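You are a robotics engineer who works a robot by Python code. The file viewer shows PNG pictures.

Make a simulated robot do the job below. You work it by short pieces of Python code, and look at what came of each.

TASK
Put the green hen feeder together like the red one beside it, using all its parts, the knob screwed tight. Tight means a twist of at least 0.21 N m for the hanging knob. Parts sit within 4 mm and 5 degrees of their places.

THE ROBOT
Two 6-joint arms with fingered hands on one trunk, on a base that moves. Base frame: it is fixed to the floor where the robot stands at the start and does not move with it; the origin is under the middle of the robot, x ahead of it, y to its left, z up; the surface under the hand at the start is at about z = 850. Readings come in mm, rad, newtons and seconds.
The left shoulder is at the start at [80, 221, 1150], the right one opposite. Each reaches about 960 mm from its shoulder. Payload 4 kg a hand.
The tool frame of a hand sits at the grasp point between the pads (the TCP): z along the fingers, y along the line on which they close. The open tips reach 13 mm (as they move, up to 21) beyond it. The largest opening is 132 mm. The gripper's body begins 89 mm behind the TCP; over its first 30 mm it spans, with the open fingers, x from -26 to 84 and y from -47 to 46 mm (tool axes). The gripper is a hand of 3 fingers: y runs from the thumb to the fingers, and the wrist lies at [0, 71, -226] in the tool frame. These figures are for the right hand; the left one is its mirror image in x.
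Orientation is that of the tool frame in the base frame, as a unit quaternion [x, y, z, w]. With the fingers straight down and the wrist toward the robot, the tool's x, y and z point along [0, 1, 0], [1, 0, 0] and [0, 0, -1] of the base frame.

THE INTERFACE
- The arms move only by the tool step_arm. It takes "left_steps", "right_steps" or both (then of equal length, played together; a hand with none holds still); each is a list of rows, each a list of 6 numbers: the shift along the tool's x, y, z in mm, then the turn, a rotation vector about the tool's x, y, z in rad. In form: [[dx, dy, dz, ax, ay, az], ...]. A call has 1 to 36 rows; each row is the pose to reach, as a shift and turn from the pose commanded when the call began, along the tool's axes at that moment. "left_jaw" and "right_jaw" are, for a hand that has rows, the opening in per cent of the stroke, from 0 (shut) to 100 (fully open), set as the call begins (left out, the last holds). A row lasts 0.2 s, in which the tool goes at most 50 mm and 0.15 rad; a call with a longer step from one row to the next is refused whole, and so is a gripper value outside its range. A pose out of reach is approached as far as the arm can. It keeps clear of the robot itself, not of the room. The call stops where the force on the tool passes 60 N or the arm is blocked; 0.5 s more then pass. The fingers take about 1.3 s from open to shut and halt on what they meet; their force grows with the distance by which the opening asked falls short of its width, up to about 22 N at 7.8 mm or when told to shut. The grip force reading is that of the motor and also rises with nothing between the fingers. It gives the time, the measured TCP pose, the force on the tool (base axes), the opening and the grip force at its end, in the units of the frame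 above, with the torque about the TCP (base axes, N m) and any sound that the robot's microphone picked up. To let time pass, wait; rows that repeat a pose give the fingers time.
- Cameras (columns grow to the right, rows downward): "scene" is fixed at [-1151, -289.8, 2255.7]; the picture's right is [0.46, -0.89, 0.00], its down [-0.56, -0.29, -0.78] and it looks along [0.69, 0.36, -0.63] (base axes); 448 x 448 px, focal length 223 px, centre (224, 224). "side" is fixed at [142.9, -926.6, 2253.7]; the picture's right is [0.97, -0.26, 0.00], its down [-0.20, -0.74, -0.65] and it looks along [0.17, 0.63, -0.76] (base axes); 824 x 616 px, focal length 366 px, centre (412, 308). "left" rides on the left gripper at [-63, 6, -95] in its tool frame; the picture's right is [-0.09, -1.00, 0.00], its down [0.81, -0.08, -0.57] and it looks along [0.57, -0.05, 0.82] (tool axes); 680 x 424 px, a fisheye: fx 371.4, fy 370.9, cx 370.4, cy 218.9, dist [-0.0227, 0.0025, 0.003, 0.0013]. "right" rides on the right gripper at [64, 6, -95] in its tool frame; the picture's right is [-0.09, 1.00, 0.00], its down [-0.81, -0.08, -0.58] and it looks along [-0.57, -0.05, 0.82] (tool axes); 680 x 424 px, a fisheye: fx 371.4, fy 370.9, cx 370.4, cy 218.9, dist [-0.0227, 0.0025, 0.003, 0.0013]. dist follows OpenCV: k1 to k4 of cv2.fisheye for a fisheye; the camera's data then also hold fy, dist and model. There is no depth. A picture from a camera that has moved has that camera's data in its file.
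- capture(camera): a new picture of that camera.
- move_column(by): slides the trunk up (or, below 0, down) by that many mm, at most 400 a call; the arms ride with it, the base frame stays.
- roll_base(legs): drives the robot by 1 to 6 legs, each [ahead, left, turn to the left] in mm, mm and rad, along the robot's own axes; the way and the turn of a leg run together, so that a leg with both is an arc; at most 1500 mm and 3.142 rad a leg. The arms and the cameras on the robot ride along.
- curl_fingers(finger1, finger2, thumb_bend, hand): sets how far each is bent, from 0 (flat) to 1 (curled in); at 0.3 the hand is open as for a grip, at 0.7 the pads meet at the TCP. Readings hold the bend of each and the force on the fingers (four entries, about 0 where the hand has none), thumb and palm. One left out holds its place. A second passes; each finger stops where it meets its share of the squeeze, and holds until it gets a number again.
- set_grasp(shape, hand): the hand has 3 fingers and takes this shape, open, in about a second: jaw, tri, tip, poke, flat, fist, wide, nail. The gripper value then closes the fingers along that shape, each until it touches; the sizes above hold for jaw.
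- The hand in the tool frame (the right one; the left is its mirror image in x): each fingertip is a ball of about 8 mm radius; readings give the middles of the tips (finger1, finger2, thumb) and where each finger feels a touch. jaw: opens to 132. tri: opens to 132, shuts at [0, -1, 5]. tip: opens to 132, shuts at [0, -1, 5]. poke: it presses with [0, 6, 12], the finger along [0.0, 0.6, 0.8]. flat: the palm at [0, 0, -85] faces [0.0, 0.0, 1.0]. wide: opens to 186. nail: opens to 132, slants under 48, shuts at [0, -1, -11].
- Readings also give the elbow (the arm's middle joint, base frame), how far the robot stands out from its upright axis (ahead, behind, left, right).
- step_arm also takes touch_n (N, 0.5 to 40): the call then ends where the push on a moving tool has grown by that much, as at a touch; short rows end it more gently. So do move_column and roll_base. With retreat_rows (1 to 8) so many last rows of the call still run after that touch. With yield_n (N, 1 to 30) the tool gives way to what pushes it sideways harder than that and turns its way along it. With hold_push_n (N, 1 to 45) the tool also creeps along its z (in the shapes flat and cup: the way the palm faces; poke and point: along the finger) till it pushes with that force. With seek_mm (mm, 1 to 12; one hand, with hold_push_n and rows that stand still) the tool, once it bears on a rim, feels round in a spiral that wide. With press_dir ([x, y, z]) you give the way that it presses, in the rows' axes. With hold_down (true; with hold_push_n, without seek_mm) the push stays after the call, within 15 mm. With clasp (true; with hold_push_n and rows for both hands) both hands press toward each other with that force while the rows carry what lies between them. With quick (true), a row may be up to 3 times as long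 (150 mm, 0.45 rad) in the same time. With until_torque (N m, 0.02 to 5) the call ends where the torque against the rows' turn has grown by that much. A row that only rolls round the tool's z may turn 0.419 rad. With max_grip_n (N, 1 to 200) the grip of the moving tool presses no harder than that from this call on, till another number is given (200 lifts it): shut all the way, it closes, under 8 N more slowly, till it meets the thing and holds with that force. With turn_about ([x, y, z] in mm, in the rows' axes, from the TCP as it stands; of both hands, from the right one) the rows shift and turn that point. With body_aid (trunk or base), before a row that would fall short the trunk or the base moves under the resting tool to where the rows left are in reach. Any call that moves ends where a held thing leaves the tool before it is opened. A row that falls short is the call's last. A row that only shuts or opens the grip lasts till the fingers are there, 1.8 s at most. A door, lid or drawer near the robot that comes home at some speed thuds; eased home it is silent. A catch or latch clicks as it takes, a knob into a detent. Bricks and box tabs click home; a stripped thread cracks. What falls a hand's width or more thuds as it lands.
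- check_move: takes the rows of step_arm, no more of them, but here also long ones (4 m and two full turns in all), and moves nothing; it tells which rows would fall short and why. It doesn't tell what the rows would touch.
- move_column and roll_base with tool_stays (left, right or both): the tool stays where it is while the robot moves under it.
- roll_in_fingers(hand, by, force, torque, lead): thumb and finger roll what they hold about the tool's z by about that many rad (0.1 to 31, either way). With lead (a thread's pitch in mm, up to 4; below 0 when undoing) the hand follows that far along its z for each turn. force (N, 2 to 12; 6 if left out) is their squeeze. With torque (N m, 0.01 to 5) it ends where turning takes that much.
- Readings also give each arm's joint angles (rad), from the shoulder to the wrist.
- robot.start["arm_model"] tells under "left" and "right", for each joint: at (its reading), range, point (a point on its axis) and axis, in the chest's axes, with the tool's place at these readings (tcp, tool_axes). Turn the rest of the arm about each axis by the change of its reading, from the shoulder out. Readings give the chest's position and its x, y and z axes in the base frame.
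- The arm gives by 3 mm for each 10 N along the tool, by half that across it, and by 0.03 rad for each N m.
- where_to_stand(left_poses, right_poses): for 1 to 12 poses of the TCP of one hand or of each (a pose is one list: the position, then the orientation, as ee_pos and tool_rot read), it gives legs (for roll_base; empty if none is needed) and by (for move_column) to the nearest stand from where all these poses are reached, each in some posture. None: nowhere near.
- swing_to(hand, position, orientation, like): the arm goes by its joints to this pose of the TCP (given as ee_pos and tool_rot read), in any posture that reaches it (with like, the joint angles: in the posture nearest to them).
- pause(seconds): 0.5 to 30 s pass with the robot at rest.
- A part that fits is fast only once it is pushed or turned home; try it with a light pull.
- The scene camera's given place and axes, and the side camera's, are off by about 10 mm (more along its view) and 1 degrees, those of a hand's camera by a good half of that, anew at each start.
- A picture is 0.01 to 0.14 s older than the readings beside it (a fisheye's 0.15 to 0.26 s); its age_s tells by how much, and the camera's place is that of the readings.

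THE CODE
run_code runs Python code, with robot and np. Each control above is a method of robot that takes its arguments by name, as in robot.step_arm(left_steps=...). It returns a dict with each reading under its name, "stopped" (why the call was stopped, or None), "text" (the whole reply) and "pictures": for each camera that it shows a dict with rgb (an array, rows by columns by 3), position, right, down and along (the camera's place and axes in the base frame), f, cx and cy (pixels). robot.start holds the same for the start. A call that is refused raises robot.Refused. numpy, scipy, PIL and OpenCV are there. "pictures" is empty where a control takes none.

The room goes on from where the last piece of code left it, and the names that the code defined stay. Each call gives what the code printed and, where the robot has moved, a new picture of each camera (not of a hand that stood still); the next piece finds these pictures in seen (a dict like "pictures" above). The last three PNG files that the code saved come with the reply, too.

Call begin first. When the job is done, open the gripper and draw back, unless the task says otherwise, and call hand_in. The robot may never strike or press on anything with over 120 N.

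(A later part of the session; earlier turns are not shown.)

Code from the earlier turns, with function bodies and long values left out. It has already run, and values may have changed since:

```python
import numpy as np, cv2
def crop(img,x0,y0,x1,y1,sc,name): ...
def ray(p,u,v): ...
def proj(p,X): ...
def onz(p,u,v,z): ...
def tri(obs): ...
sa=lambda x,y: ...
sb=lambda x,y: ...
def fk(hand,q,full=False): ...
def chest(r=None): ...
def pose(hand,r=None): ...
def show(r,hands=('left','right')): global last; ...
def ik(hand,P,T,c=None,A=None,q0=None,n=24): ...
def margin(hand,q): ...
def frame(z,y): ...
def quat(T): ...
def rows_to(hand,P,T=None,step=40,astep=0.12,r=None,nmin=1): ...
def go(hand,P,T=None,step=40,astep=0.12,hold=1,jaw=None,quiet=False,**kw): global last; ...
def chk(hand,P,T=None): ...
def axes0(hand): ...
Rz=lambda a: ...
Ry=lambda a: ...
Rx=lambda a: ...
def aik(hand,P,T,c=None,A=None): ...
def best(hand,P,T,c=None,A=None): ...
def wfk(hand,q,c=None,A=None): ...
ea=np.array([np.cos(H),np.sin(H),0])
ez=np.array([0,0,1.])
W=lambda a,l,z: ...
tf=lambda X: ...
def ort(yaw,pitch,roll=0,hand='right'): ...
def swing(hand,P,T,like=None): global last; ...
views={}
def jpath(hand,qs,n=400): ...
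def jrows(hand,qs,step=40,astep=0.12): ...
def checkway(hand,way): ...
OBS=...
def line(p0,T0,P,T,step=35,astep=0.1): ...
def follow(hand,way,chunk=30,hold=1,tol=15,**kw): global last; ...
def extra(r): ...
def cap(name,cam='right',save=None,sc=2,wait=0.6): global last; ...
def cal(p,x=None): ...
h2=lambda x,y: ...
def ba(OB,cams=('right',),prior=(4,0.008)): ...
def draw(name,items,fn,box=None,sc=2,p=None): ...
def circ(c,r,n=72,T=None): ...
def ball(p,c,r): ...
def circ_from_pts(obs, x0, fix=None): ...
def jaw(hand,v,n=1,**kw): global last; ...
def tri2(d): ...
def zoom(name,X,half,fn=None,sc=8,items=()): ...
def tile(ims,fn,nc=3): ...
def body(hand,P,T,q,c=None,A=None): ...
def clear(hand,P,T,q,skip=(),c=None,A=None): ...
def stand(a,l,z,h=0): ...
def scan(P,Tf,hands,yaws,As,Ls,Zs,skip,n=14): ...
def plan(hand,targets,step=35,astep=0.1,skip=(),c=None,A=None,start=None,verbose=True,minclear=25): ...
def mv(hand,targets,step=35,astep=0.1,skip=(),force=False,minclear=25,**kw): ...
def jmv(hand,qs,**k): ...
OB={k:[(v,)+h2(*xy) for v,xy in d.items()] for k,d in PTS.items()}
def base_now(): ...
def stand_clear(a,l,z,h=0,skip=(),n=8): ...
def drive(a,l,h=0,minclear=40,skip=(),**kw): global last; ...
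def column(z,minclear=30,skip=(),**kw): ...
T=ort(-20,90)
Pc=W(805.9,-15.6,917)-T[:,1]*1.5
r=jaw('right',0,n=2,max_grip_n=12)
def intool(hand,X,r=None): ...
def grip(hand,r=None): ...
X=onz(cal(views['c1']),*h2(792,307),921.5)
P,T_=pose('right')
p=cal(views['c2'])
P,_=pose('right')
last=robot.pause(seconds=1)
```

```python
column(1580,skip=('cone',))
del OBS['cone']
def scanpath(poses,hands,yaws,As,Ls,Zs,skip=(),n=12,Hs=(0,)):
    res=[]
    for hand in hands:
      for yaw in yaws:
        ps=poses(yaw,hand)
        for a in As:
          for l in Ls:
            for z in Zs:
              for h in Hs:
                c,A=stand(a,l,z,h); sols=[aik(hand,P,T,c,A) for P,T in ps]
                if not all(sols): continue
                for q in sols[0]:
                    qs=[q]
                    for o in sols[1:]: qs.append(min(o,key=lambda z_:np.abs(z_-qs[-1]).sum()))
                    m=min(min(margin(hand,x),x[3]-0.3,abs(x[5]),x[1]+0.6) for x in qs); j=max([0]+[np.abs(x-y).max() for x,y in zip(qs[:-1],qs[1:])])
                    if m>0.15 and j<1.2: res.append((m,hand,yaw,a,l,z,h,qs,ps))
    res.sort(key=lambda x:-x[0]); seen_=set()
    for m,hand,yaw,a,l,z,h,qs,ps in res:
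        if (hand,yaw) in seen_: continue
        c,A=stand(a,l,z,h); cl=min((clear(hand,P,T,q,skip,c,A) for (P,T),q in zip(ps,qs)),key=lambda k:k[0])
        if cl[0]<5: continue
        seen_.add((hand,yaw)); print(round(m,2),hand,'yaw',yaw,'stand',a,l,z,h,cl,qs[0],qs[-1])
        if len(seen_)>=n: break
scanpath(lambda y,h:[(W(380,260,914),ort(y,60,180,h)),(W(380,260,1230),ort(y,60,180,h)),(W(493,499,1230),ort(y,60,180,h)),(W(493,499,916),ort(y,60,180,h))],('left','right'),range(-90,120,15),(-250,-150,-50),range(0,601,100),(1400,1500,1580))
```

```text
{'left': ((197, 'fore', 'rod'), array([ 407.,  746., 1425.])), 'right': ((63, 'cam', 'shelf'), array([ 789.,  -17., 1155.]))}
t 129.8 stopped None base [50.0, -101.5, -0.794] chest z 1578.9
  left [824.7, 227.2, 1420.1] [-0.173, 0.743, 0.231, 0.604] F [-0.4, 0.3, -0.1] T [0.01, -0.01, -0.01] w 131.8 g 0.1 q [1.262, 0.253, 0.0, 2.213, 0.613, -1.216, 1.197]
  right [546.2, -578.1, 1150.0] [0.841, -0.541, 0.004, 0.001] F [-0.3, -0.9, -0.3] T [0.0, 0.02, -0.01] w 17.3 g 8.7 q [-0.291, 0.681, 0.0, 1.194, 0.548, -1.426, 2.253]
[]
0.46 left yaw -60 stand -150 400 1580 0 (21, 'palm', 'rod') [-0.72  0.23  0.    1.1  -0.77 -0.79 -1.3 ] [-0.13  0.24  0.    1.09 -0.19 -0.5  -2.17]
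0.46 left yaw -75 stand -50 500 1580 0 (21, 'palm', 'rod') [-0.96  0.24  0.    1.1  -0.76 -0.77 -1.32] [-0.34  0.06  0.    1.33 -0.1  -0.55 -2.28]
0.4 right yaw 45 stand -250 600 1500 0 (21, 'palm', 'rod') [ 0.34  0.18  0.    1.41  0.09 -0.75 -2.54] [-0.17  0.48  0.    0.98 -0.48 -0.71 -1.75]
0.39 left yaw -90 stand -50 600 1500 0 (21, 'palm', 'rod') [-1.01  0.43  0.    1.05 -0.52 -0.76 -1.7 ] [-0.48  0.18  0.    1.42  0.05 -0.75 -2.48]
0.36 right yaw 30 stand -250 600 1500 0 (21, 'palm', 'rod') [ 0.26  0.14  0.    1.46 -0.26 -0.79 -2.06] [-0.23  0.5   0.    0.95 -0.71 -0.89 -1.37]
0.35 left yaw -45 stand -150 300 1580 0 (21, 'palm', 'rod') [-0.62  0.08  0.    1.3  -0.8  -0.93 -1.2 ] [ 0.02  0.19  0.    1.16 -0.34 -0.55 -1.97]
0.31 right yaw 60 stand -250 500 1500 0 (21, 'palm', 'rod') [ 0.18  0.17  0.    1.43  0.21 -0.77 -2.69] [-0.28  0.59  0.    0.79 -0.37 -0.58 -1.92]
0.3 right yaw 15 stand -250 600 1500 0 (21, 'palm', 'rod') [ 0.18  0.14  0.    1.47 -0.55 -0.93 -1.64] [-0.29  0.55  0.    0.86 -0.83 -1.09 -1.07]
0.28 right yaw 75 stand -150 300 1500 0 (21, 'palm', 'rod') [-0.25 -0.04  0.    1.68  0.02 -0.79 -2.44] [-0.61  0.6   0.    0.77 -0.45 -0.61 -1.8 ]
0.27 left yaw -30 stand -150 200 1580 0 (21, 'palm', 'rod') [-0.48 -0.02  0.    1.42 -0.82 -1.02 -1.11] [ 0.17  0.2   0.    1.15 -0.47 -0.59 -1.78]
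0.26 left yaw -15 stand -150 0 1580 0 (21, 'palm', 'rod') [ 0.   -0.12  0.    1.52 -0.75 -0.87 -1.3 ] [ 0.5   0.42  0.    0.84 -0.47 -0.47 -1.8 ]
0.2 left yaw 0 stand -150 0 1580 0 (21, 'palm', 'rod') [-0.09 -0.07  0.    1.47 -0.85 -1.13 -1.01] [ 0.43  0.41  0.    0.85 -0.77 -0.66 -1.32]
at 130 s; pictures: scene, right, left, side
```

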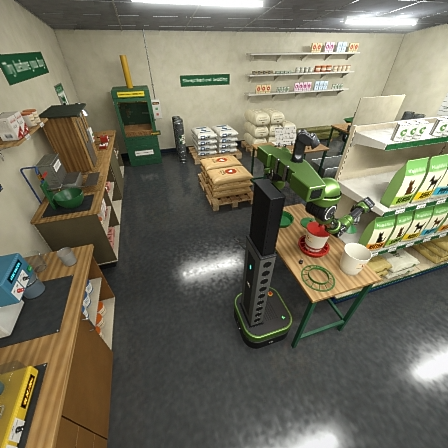

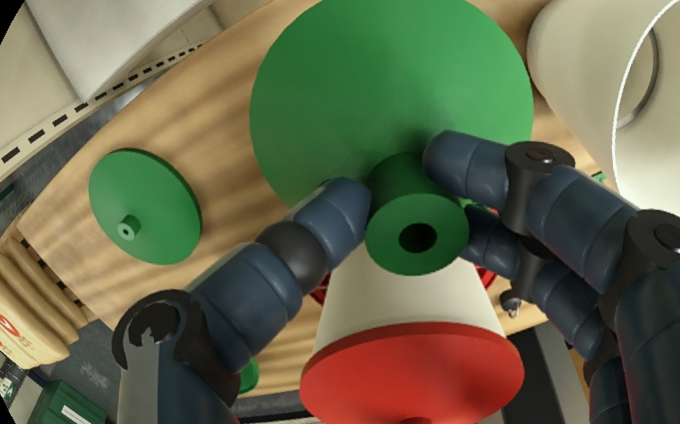

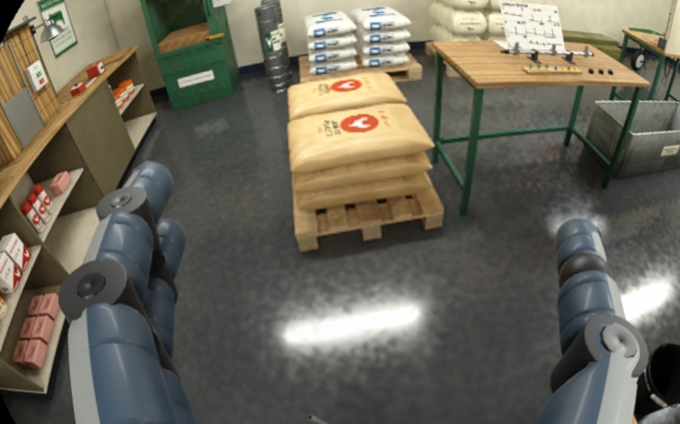

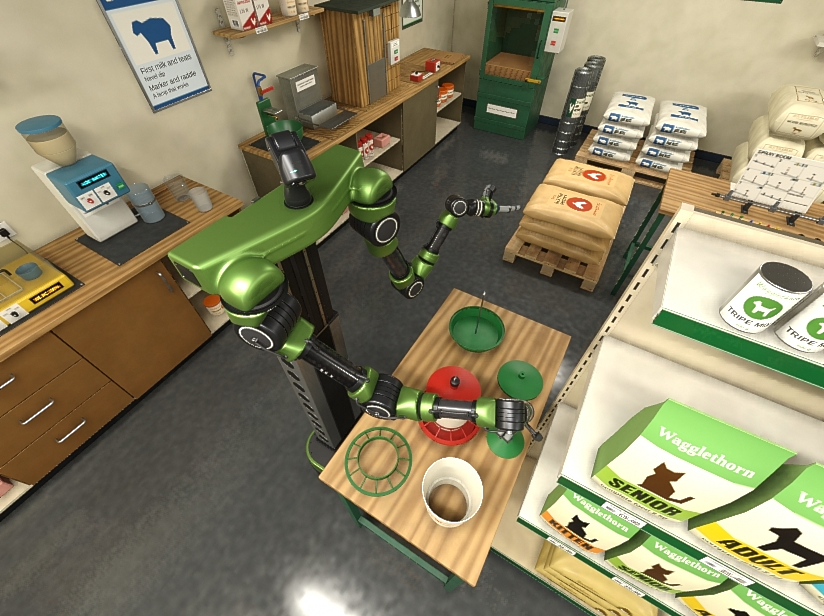

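```python
mv('right',[(W(790,-110,1195),T)],step=25)
drive(-150,-35)
mv('right',[(W(385,-130,1120),ort(-15,90))],step=25)
drive(-150,400)
grip('right')
```

```text
plan right n 5 ok True margin 0.37 jump 0.05 clear (58, 'cam', 'shelf') q [-0.14  0.65  0.    1.37  0.61 -1.63  2.22]
t 131.3 stopped None base [50.0, -101.5, -0.794] chest z 1579.2
  right [475.6, -640.2, 1196.8] [0.841, -0.541, 0.001, -0.001] F [-0.3, -0.2, -0.6] T [0.0, 0.01, 0.01] w 17.3 g 8.0 q [-0.136, 0.649, 0.0, 1.388, 0.611, -1.644, 2.225]
{'left': ((255, 'fore', 'rod'), array([ 150.,  747., 1426.])), 'right': ((69, 'cam', 'shelf'), array([ 526., -110., 1200.]))}
t 134.0 stopped None base [-127.0, 78.2, -0.796] chest z 1577.8
  left [648.6, 409.1, 1420.1] [-0.171, 0.743, 0.231, 0.604] F [-0.4, 0.7, -1.1] T [0.0, 0.0, 0.0] w 131.8 g 0.1 q [1.26, 0.257, 0.0, 2.211, 0.611, -1.216, 1.199]
  right [299.9, -459.6, 1195.6] [0.841, -0.541, 0.0, -0.001] F [-1.0, 0.0, 0.5] T [-0.02, 0.01, 0.04] w 17.3 g 8.3 q [-0.136, 0.653, 0.0, 1.382, 0.609, -1.642, 2.224]
(array([-144.8 ,  -35.75]), -0.0020000000000000018) []
plan right n 7 ok True margin 0.30 jump 0.08 clear (153, 'cam', 'red') q [-0.13  0.21  0.    1.85  0.65 -1.71  2.17]
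t 136.0 stopped None base [-126.9, 78.1, -0.796] chest z 1579.0
  right [175.8, -365.3, 1121.6] [0.863, -0.505, 0.001, -0.001] F [-0.4, -0.3, 0.1] T [-0.01, 0.01, 0.02] w 17.0 g 8.4 q [-0.127, 0.202, 0.0, 1.861, 0.648, -1.714, 2.173]
{'left': ((419, 'upper', 'table'), array([ 151., 1182., 1425.])), 'right': ((93, 'cam', 'red'), array([ 375.,  303., 1124.]))}
t 139.1 stopped None base [183.5, 393.7, -0.796] chest z 1578.0
  left [955.9, 721.0, 1422.8] [-0.173, 0.742, 0.231, 0.605] F [0.5, -0.2, 0.1] T [0.02, -0.01, 0.0] w 131.8 g 0.0 q [1.258, 0.255, 0.0, 2.213, 0.609, -1.216, 1.199]
  right [483.3, -53.4, 1120.8] [0.863, -0.505, 0.001, -0.002] F [-0.1, -0.7, 0.1] T [0.02, 0.0, 0.01] w 17.0 g 8.8 q [-0.126, 0.202, 0.0, 1.861, 0.648, -1.716, 2.173]
(array([-152.14,  406.85]), -0.0020000000000000018) []
right w 17.0 g 8.8 tips [[12.4, 13.1, 4.7], [-12.3, 19.6, 3.5], [-0.2, -17.5, 4.2]] ff [3.7, 4.1, 0.1, 0.0, 7.5, 0.0] touch [[6.9, 8.2, 5.3], [-8.9, 14.5, 4.3], [-0.1, -10.3, 4.2]] F [-0.1, -0.7, 0.1] T [0.02, 0.0, 0.01]
at 139 s; pictures: scene, right, left, side
```

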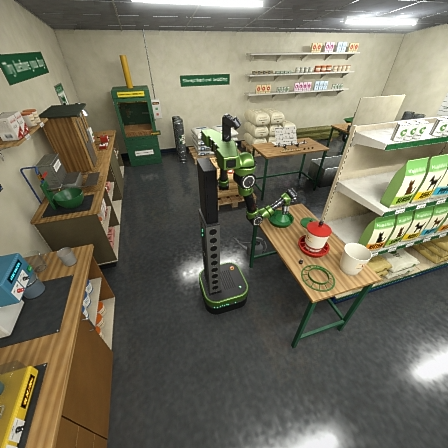

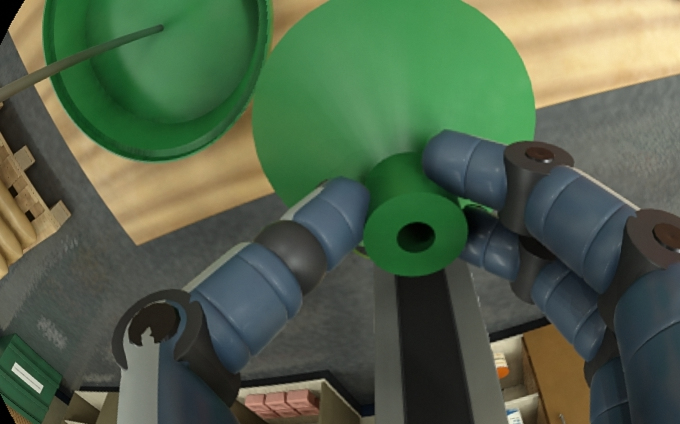

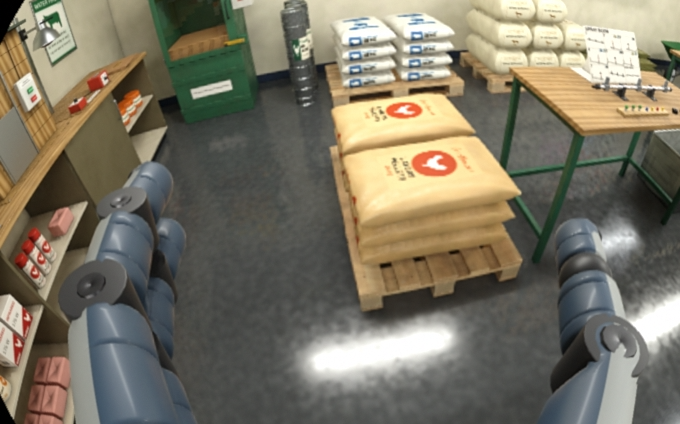

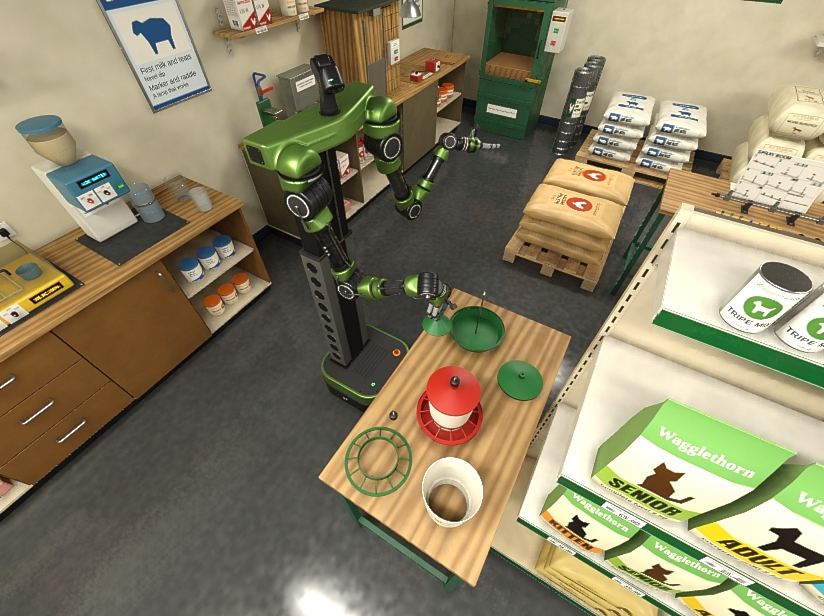

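```python
T=ort(-15,90)
mv('right',[(W(380,260,1050),T),(W(380,260,930),T)],step=25)
r=mv('right',[(W(380,260,915),T)],step=1.5,touch_n=2.5); print(extra(r)); grip('right')
```

```text
plan right n 9 ok True margin 0.32 jump 0.08 clear (100, 'cam', 'red') q [-0.02  0.15  0.    1.36  0.69 -1.34  1.75]
t 141.7 stopped None base [183.6, 393.8, -0.796] chest z 1578.8
  right [455.0, -88.0, 930.8] [0.864, -0.504, 0.001, -0.001] F [0.3, 0.4, 0.5] T [0.0, 0.0, -0.01] w 17.6 g 8.6 q [-0.017, 0.147, 0.0, 1.37, 0.688, -1.349, 1.752]
plan right n 11 ok True margin 0.67 jump 0.02 clear (97, 'fore', 'red') q [-0.01  0.16  0.    1.3   0.7  -1.31  1.71]
t 144.2 stopped None base [183.6, 393.8, -0.796] chest z 1578.9
  right [450.9, -89.6, 916.7] [0.864, -0.503, -0.002, 0.003] F [1.4, 0.4, 2.3] T [-0.02, 0.0, 0.01] w 16.6 g 8.8 q [-0.014, 0.154, 0.0, 1.321, 0.686, -1.321, 1.724]
["right joints allow a turn about the tool's z of: [1.047, -1.745]"]
right w 16.6 g 8.8 tips [[11.5, 12.0, 5.9], [-12.3, 19.6, 3.5], [-0.2, -17.5, 4.2]] ff [4.0, 3.8, 0.1, 0.1, 7.7, 0.1] touch [[6.1, 7.3, 5.3], [-9.4, 13.0, 3.9], [0.3, -11.2, 4.0]] F [1.4, 0.4, 2.3] T [-0.02, 0.0, 0.01]
at 144 s; pictures: scene, right, side
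```

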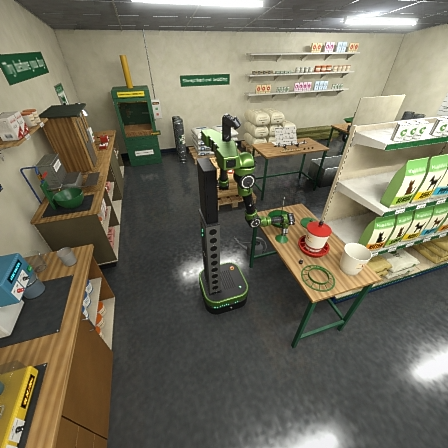

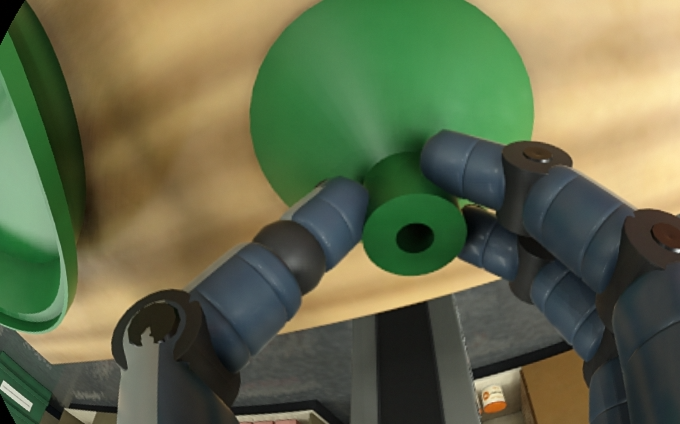

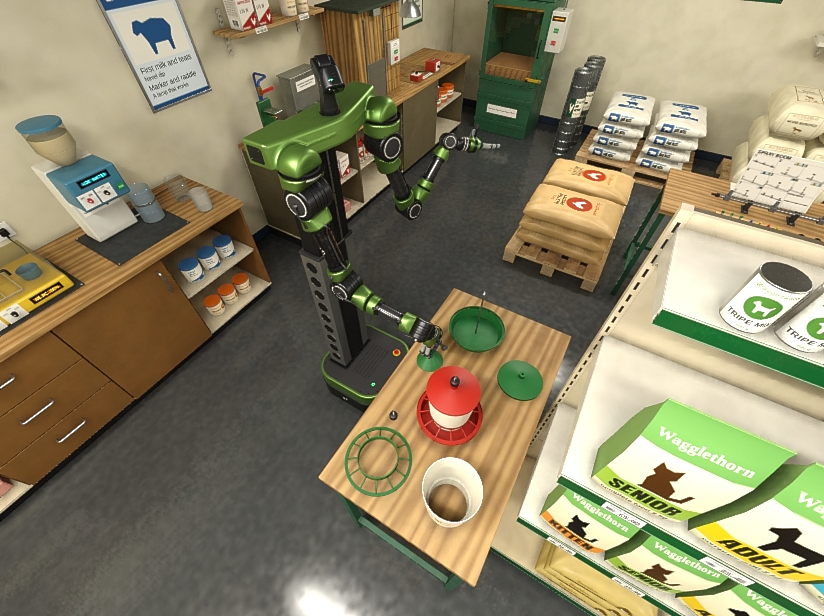

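```python
jaw('right',50,n=2)
P,_=pose('right'); mv('right',[(P+ez*60,T)],step=20)
cap('c4')
OBS['cone']=(380,258,60,850,922)
mv('right',[(W(340,200,1030),ort(10,60)),(W(320,170,990),ort(50,10))])
jaw('right',100)
cap('c5',save='a.png')
```

```text
right jaw 50 w 65.4 g 0.1 tips [[12.1, 40.0, 5.2], [-11.9, 40.4, 4.7], [-0.4, -42.3, 3.8]] ff [0.0, 0.1, 0.1, 0.0, 0.1, 0.0] bend [0.5, 0.5, 0.5] F [-0.6, -1.2, 0.6] ["right joints allow a turn about the tool's z of: [1.047, -1.745]"]
plan right n 3 ok True margin 0.55 jump 0.07 clear (101, 'cam', 'red') q [-0.01  0.13  0.    1.51  0.68 -1.45  1.83]
t 146.9 stopped None base [183.6, 393.8, -0.796] chest z 1578.8
  right [450.5, -89.2, 974.2] [0.863, -0.505, -0.001, 0.0] F [0.9, -0.7, -0.2] T [-0.01, -0.02, 0.02] w 65.4 g 0.0 q [-0.01, 0.129, 0.0, 1.52, 0.674, -1.459, 1.833]
plan right n 19 ok False margin -0.07 jump 0.15 clear (103, 'cam', 'red') q [ 0.65  0.14  0.    0.97  1.11 -2.08 -0.51]
Traceback (most recent call last):
  File "code44", line 6, in <module>
    mv('right',[(W(340,200,1030),ort(10,60)),(W(320,170,990),ort(50,10))])
    ~~^^^^^^^^^^^^^^^^^^^^^^^^^^^^^^^^^^^^^^^^^^^^^^^^^^^^^^^^^^^^^^^^^^^^
  File "code30", line 21, in mv
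    if not ok and not force: raise RuntimeError('plan not ok')
                             ^^^^^^^^^^^^^^^^^^^^^^^^^^^^^^^^^
RuntimeError: plan not ok
at 148 s; pictures: scene, right, side
```

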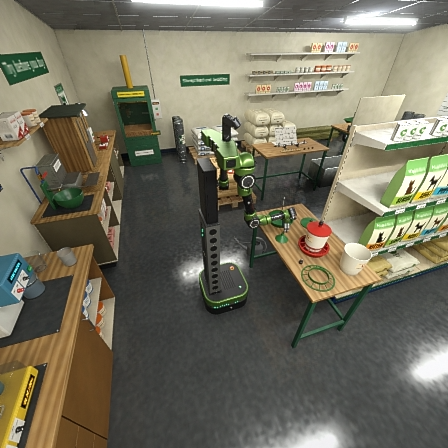

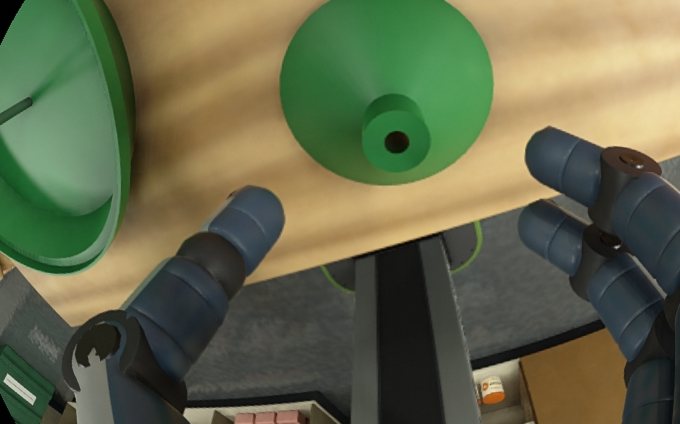

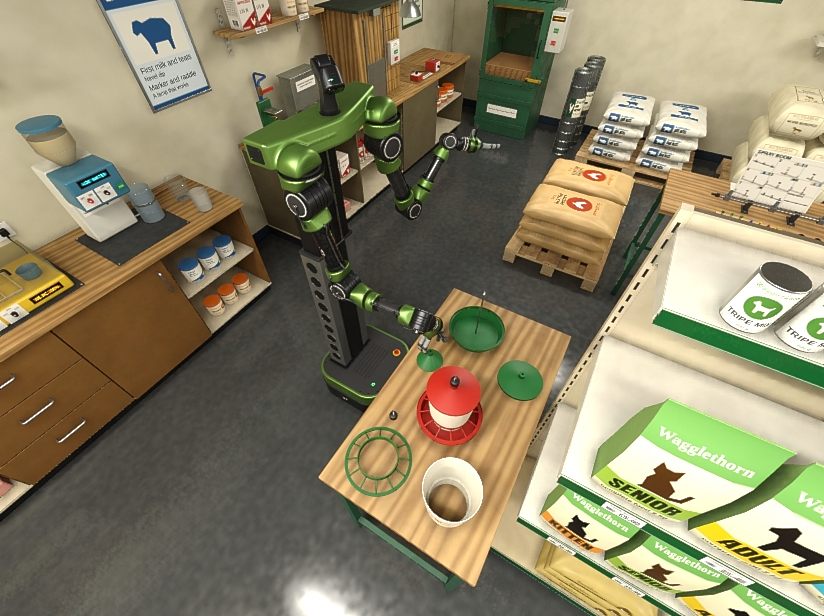

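```python
mv('right',[(W(330,170,1030),ort(5,60)),(W(290,110,990),ort(25,15))])
jaw('right',100)
cap('c5',save='a.png')
X=onz(cal(views['c4']),*h2(793,284),921.5); print('hub',tf(X))
TL=ort(-60,60,180,'left')
for z in (1150,1050,916):
    print(z,best('left',W(380,258,z),TL),aik('left',W(380,258,z),TL))
print(last['left_joint angles'])
```

```text
plan right n 16 ok True margin 0.09 jump 0.16 clear (101, 'cam', 'red') q [ 0.87 -0.12  0.    1.33  1.21 -1.91 -0.3 ]
t 151.5 stopped None base [183.6, 393.8, -0.796] chest z 1578.6
  right [282.2, -130.8, 988.9] [0.779, -0.14, 0.602, 0.105] F [-0.1, 1.1, -0.8] T [0.01, 0.03, -0.01] w 65.4 g 0.1 q [0.878, -0.112, 0.0, 1.325, 1.208, -1.922, -0.3]
right jaw 100 w 130.8 g 0.1 tips [[12.4, 72.7, 4.0], [-11.0, 73.7, 4.2], [-0.7, -73.7, 3.4]] ff [0.1, 0.1, 0.0, 0.1, 0.1, 0.0] bend [0.3, 0.3, 0.3] F [-0.5, 0.2, -1.1] ["right joints allow a turn about the tool's z of: [3.142, -2.618]"]
hub [380.11 257.49 921.5 ]
1150 (array([-0.74,  0.25,  0.  ,  1.78, -0.54, -1.36, -1.76]), 0.6432905346273412) [array([-0.74,  0.25,  0.  ,  1.78, -0.54, -1.36, -1.76]), array([-0.74,  0.25,  0.  ,  1.78,  2.6 ,  1.36,  1.38])]
1050 (array([-0.74,  0.2 ,  0.  ,  1.56, -0.59, -1.13, -1.6 ]), 0.8788928988678573) [array([-0.74,  0.2 ,  0.  ,  1.56, -0.59, -1.13, -1.6 ]), array([-0.74,  0.2 ,  0.  ,  1.56,  2.55,  1.13,  1.54])]
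916 (array([-0.74,  0.25,  0.  ,  1.09, -0.77, -0.8 , -1.29]), 1.0582849320473013) [array([-0.74,  0.25,  0.  ,  1.09, -0.77, -0.8 , -1.29]), array([-0.74,  0.25,  0.  ,  1.09,  2.37,  0.8 ,  1.85])]
[1.257, 0.257, 0.0, 2.208, 0.607, -1.213, 1.199]
at 153 s; pictures: scene, right, side, a.png
```

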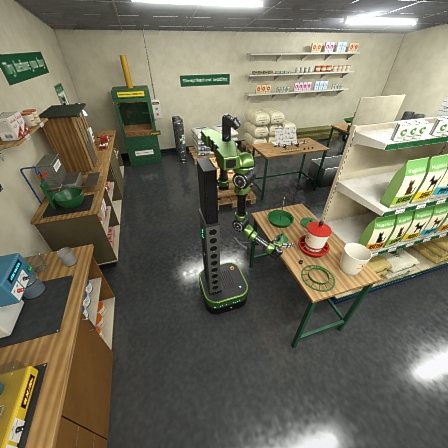

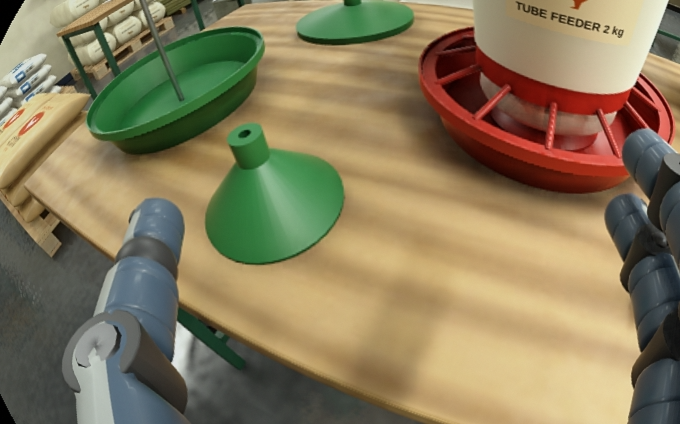

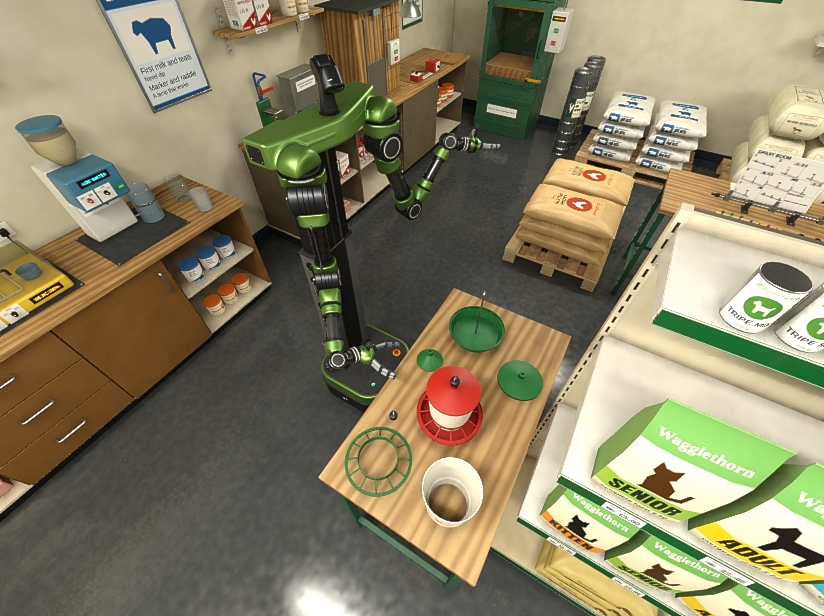

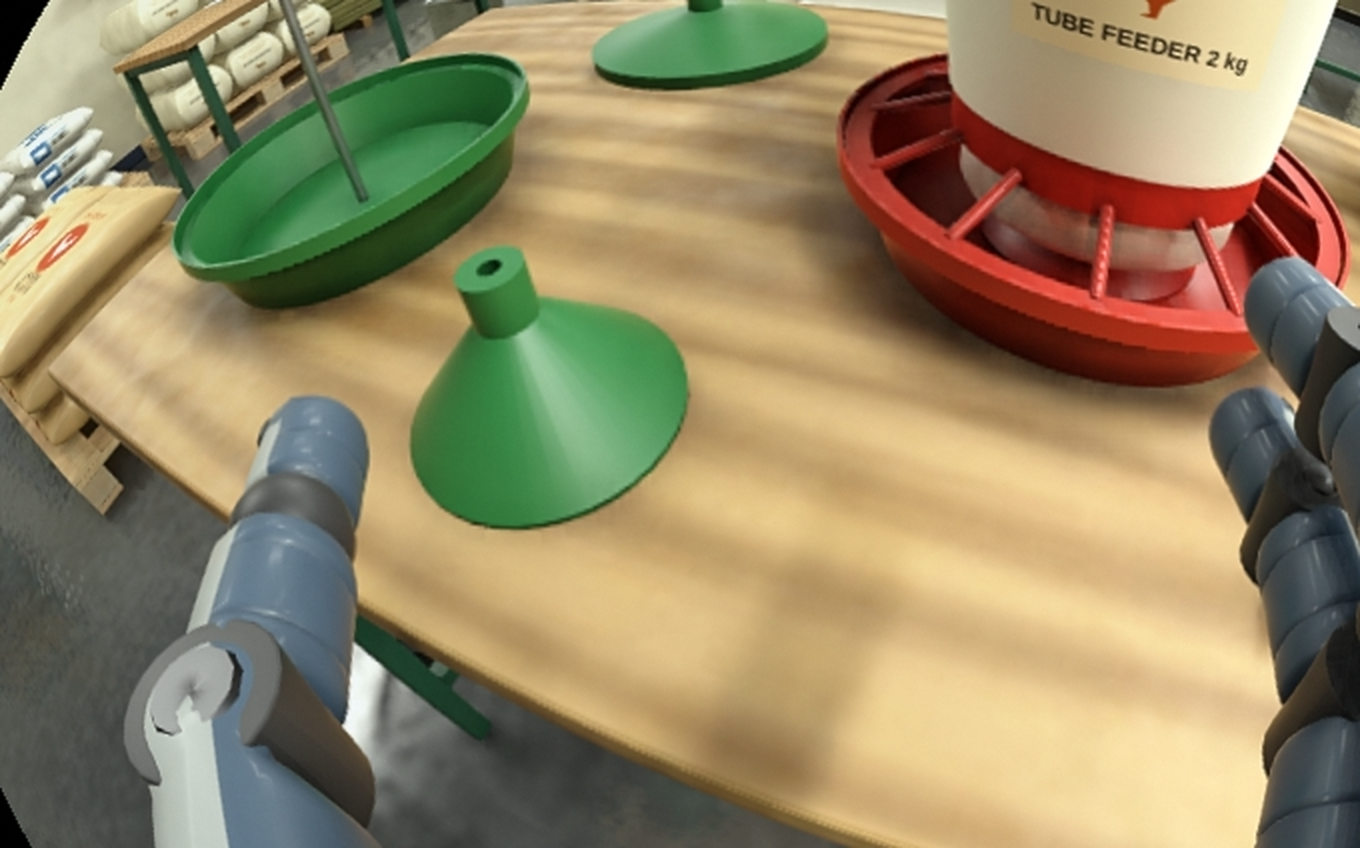

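```python
jaw('left',45)
jmv('left',[[0.8,0.3,0,2.2,-0.5,-1.3,-1.8],[-0.74,0.3,0,2.15,-0.5,-1.4,-1.8]],minclear=80)
mv('left',[(W(380,258,1150),TL),(W(372,272,965),TL)],skip=('cone',))
cap('c6','left'); cap('c7','right')
it=[(circ(W(380.1,257.5,z),13.1,24),(255,0,255)) for z in (921.5,900)]+[(circ(W(380.1,257.5,850),60,60),(255,0,255))]
P,T_=pose('left')
draw('c6',it+[(ball(cal(views['c6']),P+T_@np.array(t),7.5),(255,255,0)) for t in last['left_fingertips']],'a.png')
draw('c7',it+[(ball(cal(views['c7']),P+T_@np.array(t),7.5),(255,255,0)) for t in last['left_fingertips']],'b.png',box=(100,0,400,280),sc=4)
```

```text
left jaw 45 w 58.4 g 0.0 tips [[-13.1, 37.5, 5.6], [11.9, 36.9, 4.9], [-0.4, -38.4, 4.9]] ff [0.0, 0.0, 0.0, 0.1, 0.0, 0.0] bend [0.52, 0.52, 0.52] F [-0.4, 0.3, -0.2] ["left joints allow a turn about the tool's z of: [4.538, -1.222]"]
jmv n 58 clear (206, 'cam', 'rod') min tcp z 1336 end [ 378.17  252.5  1335.67]
t 169.4 stopped None base [183.6, 393.8, -0.796] chest z 1578.2
  left [445.2, -93.1, 1336.5] [-0.524, 0.738, -0.292, -0.31] F [-0.5, -0.1, 0.9] T [-0.03, -0.02, 0.0] w 59.0 g 0.2 q [-0.74, 0.298, 0.0, 2.166, -0.496, -1.41, -1.808]
plan left n 12 ok True margin 0.45 jump 0.09 clear (119, 'cam', 'pan') q [-0.73  0.16  0.    1.36 -0.66 -0.93 -1.45]
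t 172.3 stopped None base [183.6, 393.8, -0.796] chest z 1578.2
  left [456.3, -71.9, 966.2] [-0.587, 0.767, -0.157, -0.205] F [-0.3, -0.3, 0.7] T [0.0, 0.0, 0.01] w 59.0 g 0.1 q [-0.731, 0.152, 0.0, 1.381, -0.66, -0.944, -1.454]
at 174 s; pictures: scene, left, side, a.png, b.png
```

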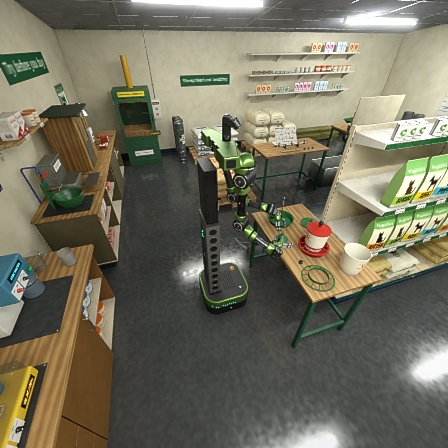

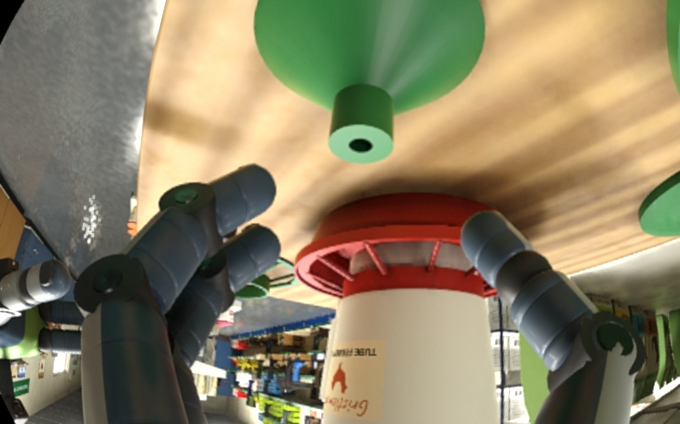

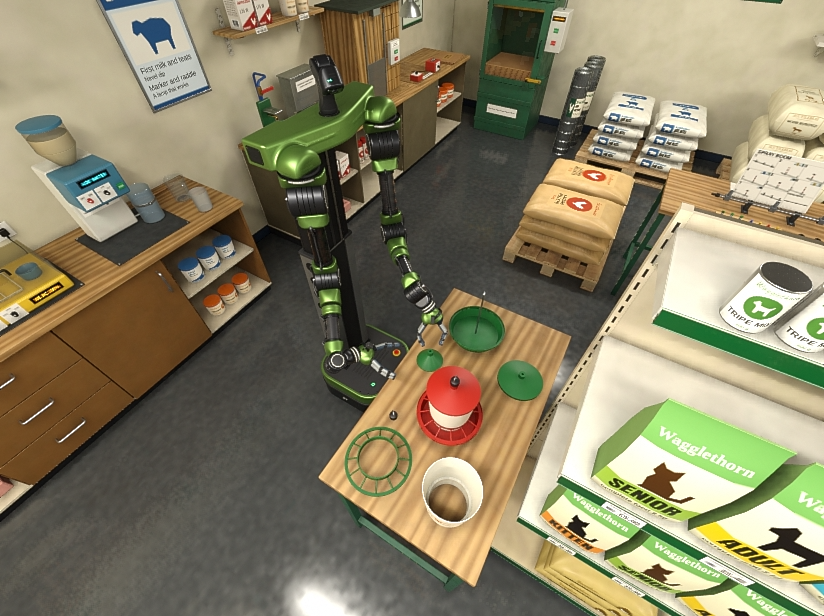

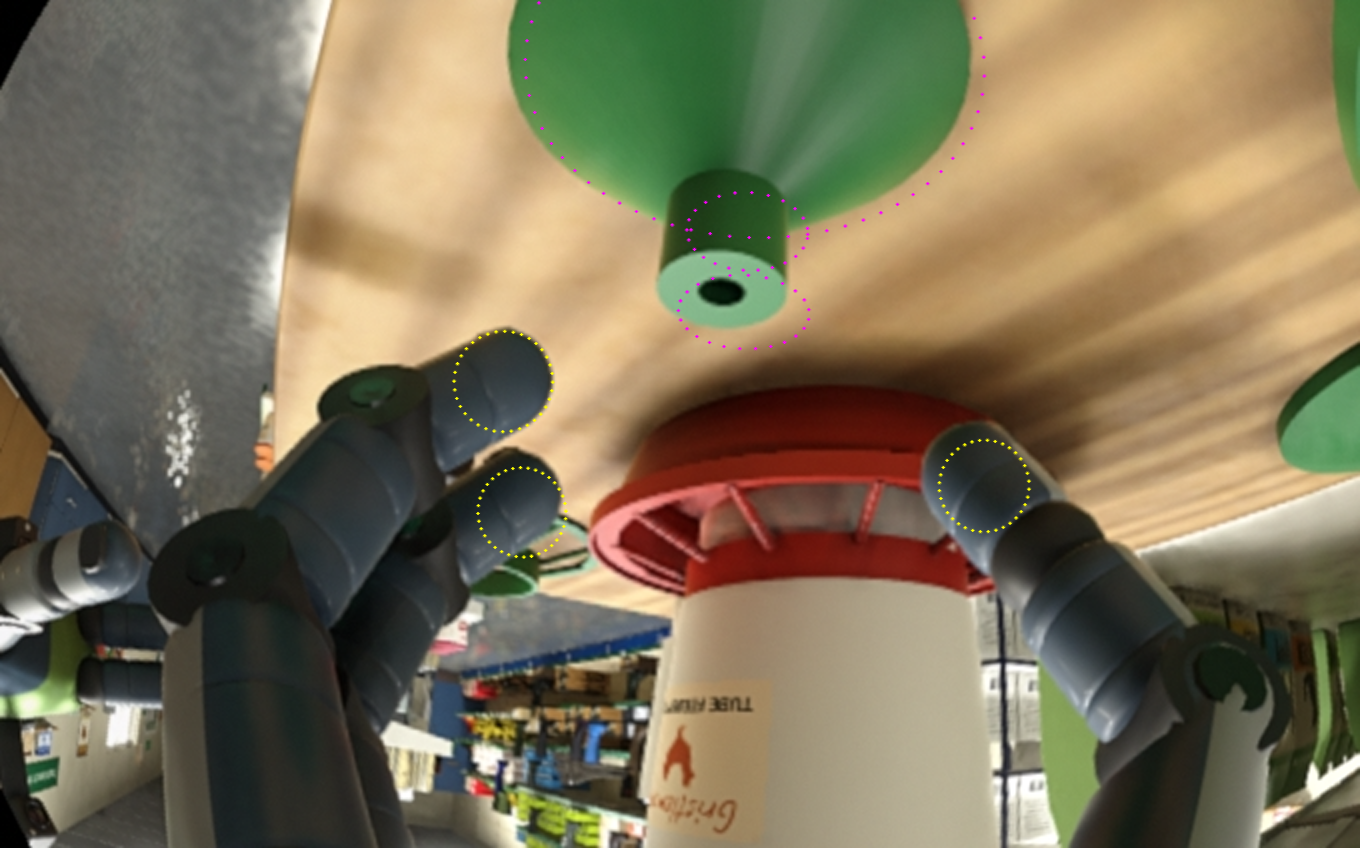

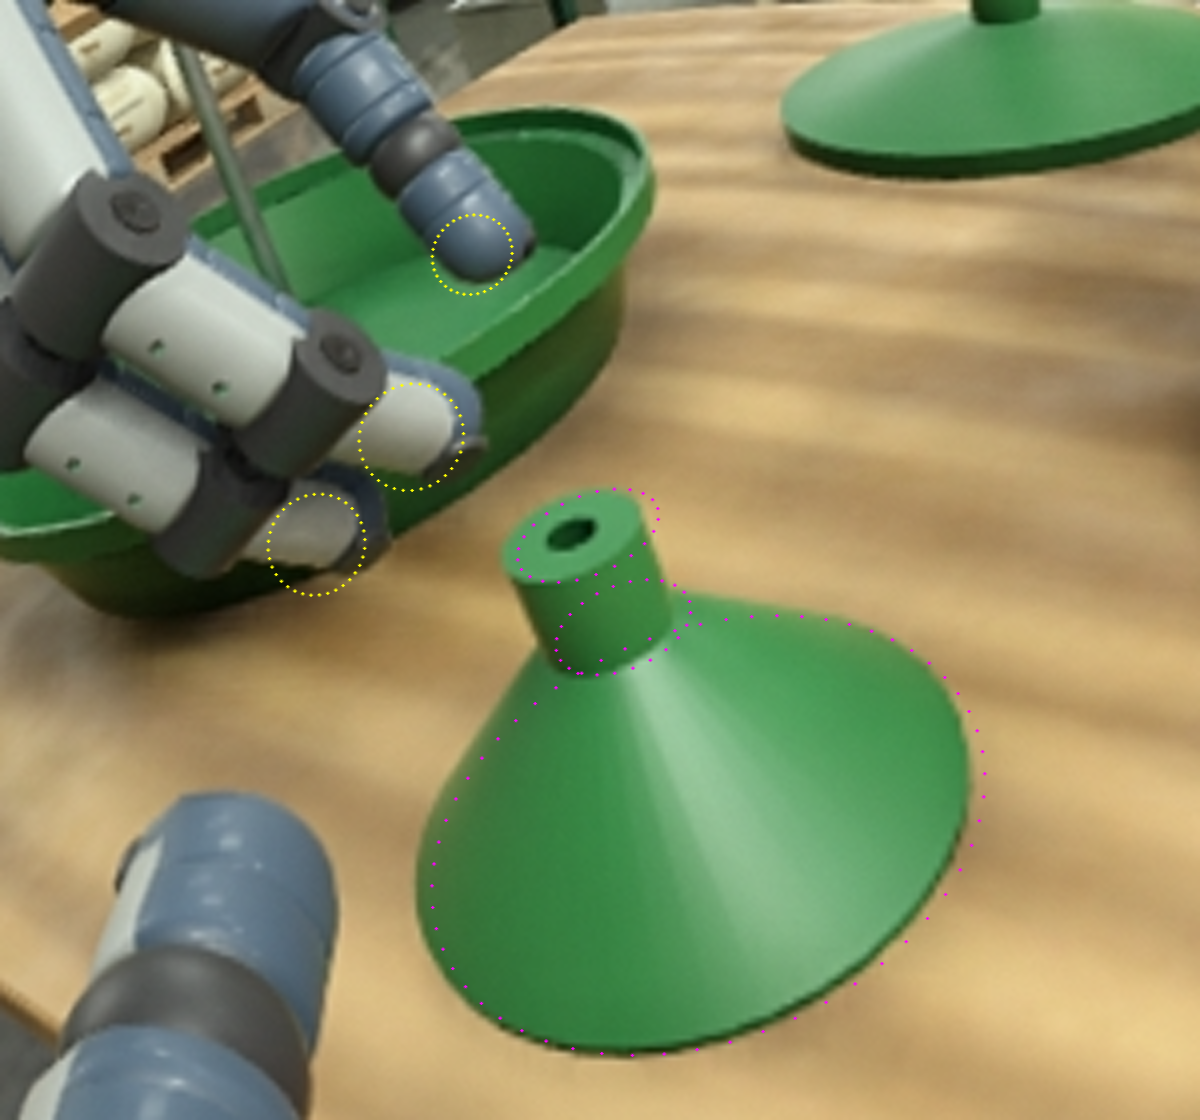

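```python
def zgrid(name,X,half=20,sc=10,uv=None):
    p=cal(views[name]); u,v=proj(p,X)[0] if uv is None else uv; h,w=p['rgb'].shape[:2]
    x0=int(np.clip(round(u)-half,0,w-2*half)); y0=int(np.clip(round(v)-half,0,h-2*half))
    im=cv2.resize(np.ascontiguousarray(p['rgb'][y0:y0+2*half,x0:x0+2*half]),None,fx=sc,fy=sc,interpolation=cv2.INTER_CUBIC)
    c=(int((u-x0+0.5)*sc),int((v-y0+0.5)*sc)); cv2.drawMarker(im,c,(255,0,255),cv2.MARKER_CROSS,10,1)
    cv2.putText(im,'%s %.1f,%.1f'%(name,u,v),(4,16),0,0.5,(255,255,0),1)
    return im
def darkblob(name,u,v,rad=8):
    img=views[name]['rgb'].astype(float)[...,1]; h,w=img.shape
    for _ in range(3):
        y,x=np.mgrid[0:h,0:w]; m=np.hypot(x-u,y-v)<rad; lo=img[m].min(); hi=np.percentile(img[m],75)
        wgt=np.clip((hi-img)/(hi-lo)*2-0.6,0,1)*m; u,v=(wgt*x).sum()/wgt.sum(),(wgt*y).sum()/wgt.sum()
    return float(u),float(v)
OB['cone2']=[('c4',)+darkblob('c4',396,142,20),('c5',)+darkblob('c5',244,133,9),('c6',)+darkblob('c6',360,146,15),('c7',)+darkblob('c7',242.5,133.5,9)]
OB['conehub']+=[('c1',)+darkblob('c1',396,153,22),('r1',)+darkblob('r1',333,166,5),('r2',)+darkblob('r2',186,298,5)]
OB['lidhub']+=[('c1',)+darkblob('c1',60,347,4),('c3',)+darkblob('c3',83,293,4),('r2',)+darkblob('r2',50,316,3.5)]
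print(OB['cone2'],OB['conehub'],OB['lidhub'])
ims=[zgrid(v,None,uv=(u,w)) for v,u,w in OB['cone2']+OB['lidhub'][-3:]]
ims+=[zgrid('c4',None,uv=(28,103)),zgrid('c5',None,uv=(181,98)),zgrid('c5',None,uv=(24.5,185)),zgrid('c4',None,uv=(72,327)),zgrid('c5',None,uv=(244,4))]
tile(ims,'a.png',4)
```

```text
[('c4', 396.35019394879754, 141.8629848719938), ('c5', 244.49886013142014, 133.30843502749093), ('c6', 360.42487222488415, 145.54129731672253), ('c7', 242.62341314689724, 133.0462585749205)] [('v8', 241.25, 200.25), ('w1', 427.75, 265.25), ('w6', 610.75, 322.75), ('l1', 607.75, 87.75), ('l2', 628.25, 200.25), ('c1', 395.8283076731479, 153.38192941762537), ('r1', 332.6736882057121, 165.84713919726732), ('r2', 185.93049119555144, 298.2663345690454)] [('v6', 88.25, 121.75), ('v8', 45.25, 253.75), ('w2', 371.25, 283.75), ('w3', 527.25, 171.75), ('w6', 449.25, 227.25), ('w4', 611.75, 243.75), ('l1', 463.25, 126.25), ('l2', 451.75, 205.75), ('l3', 538.75, 138.25), ('c1', 60.35072293864791, 347.9047479484174), ('c3', 83.54421093275965, 292.7269384227848), ('r2', 49.449320148331275, 315.56489493201485)]
at 174 s; pictures: a.png
```

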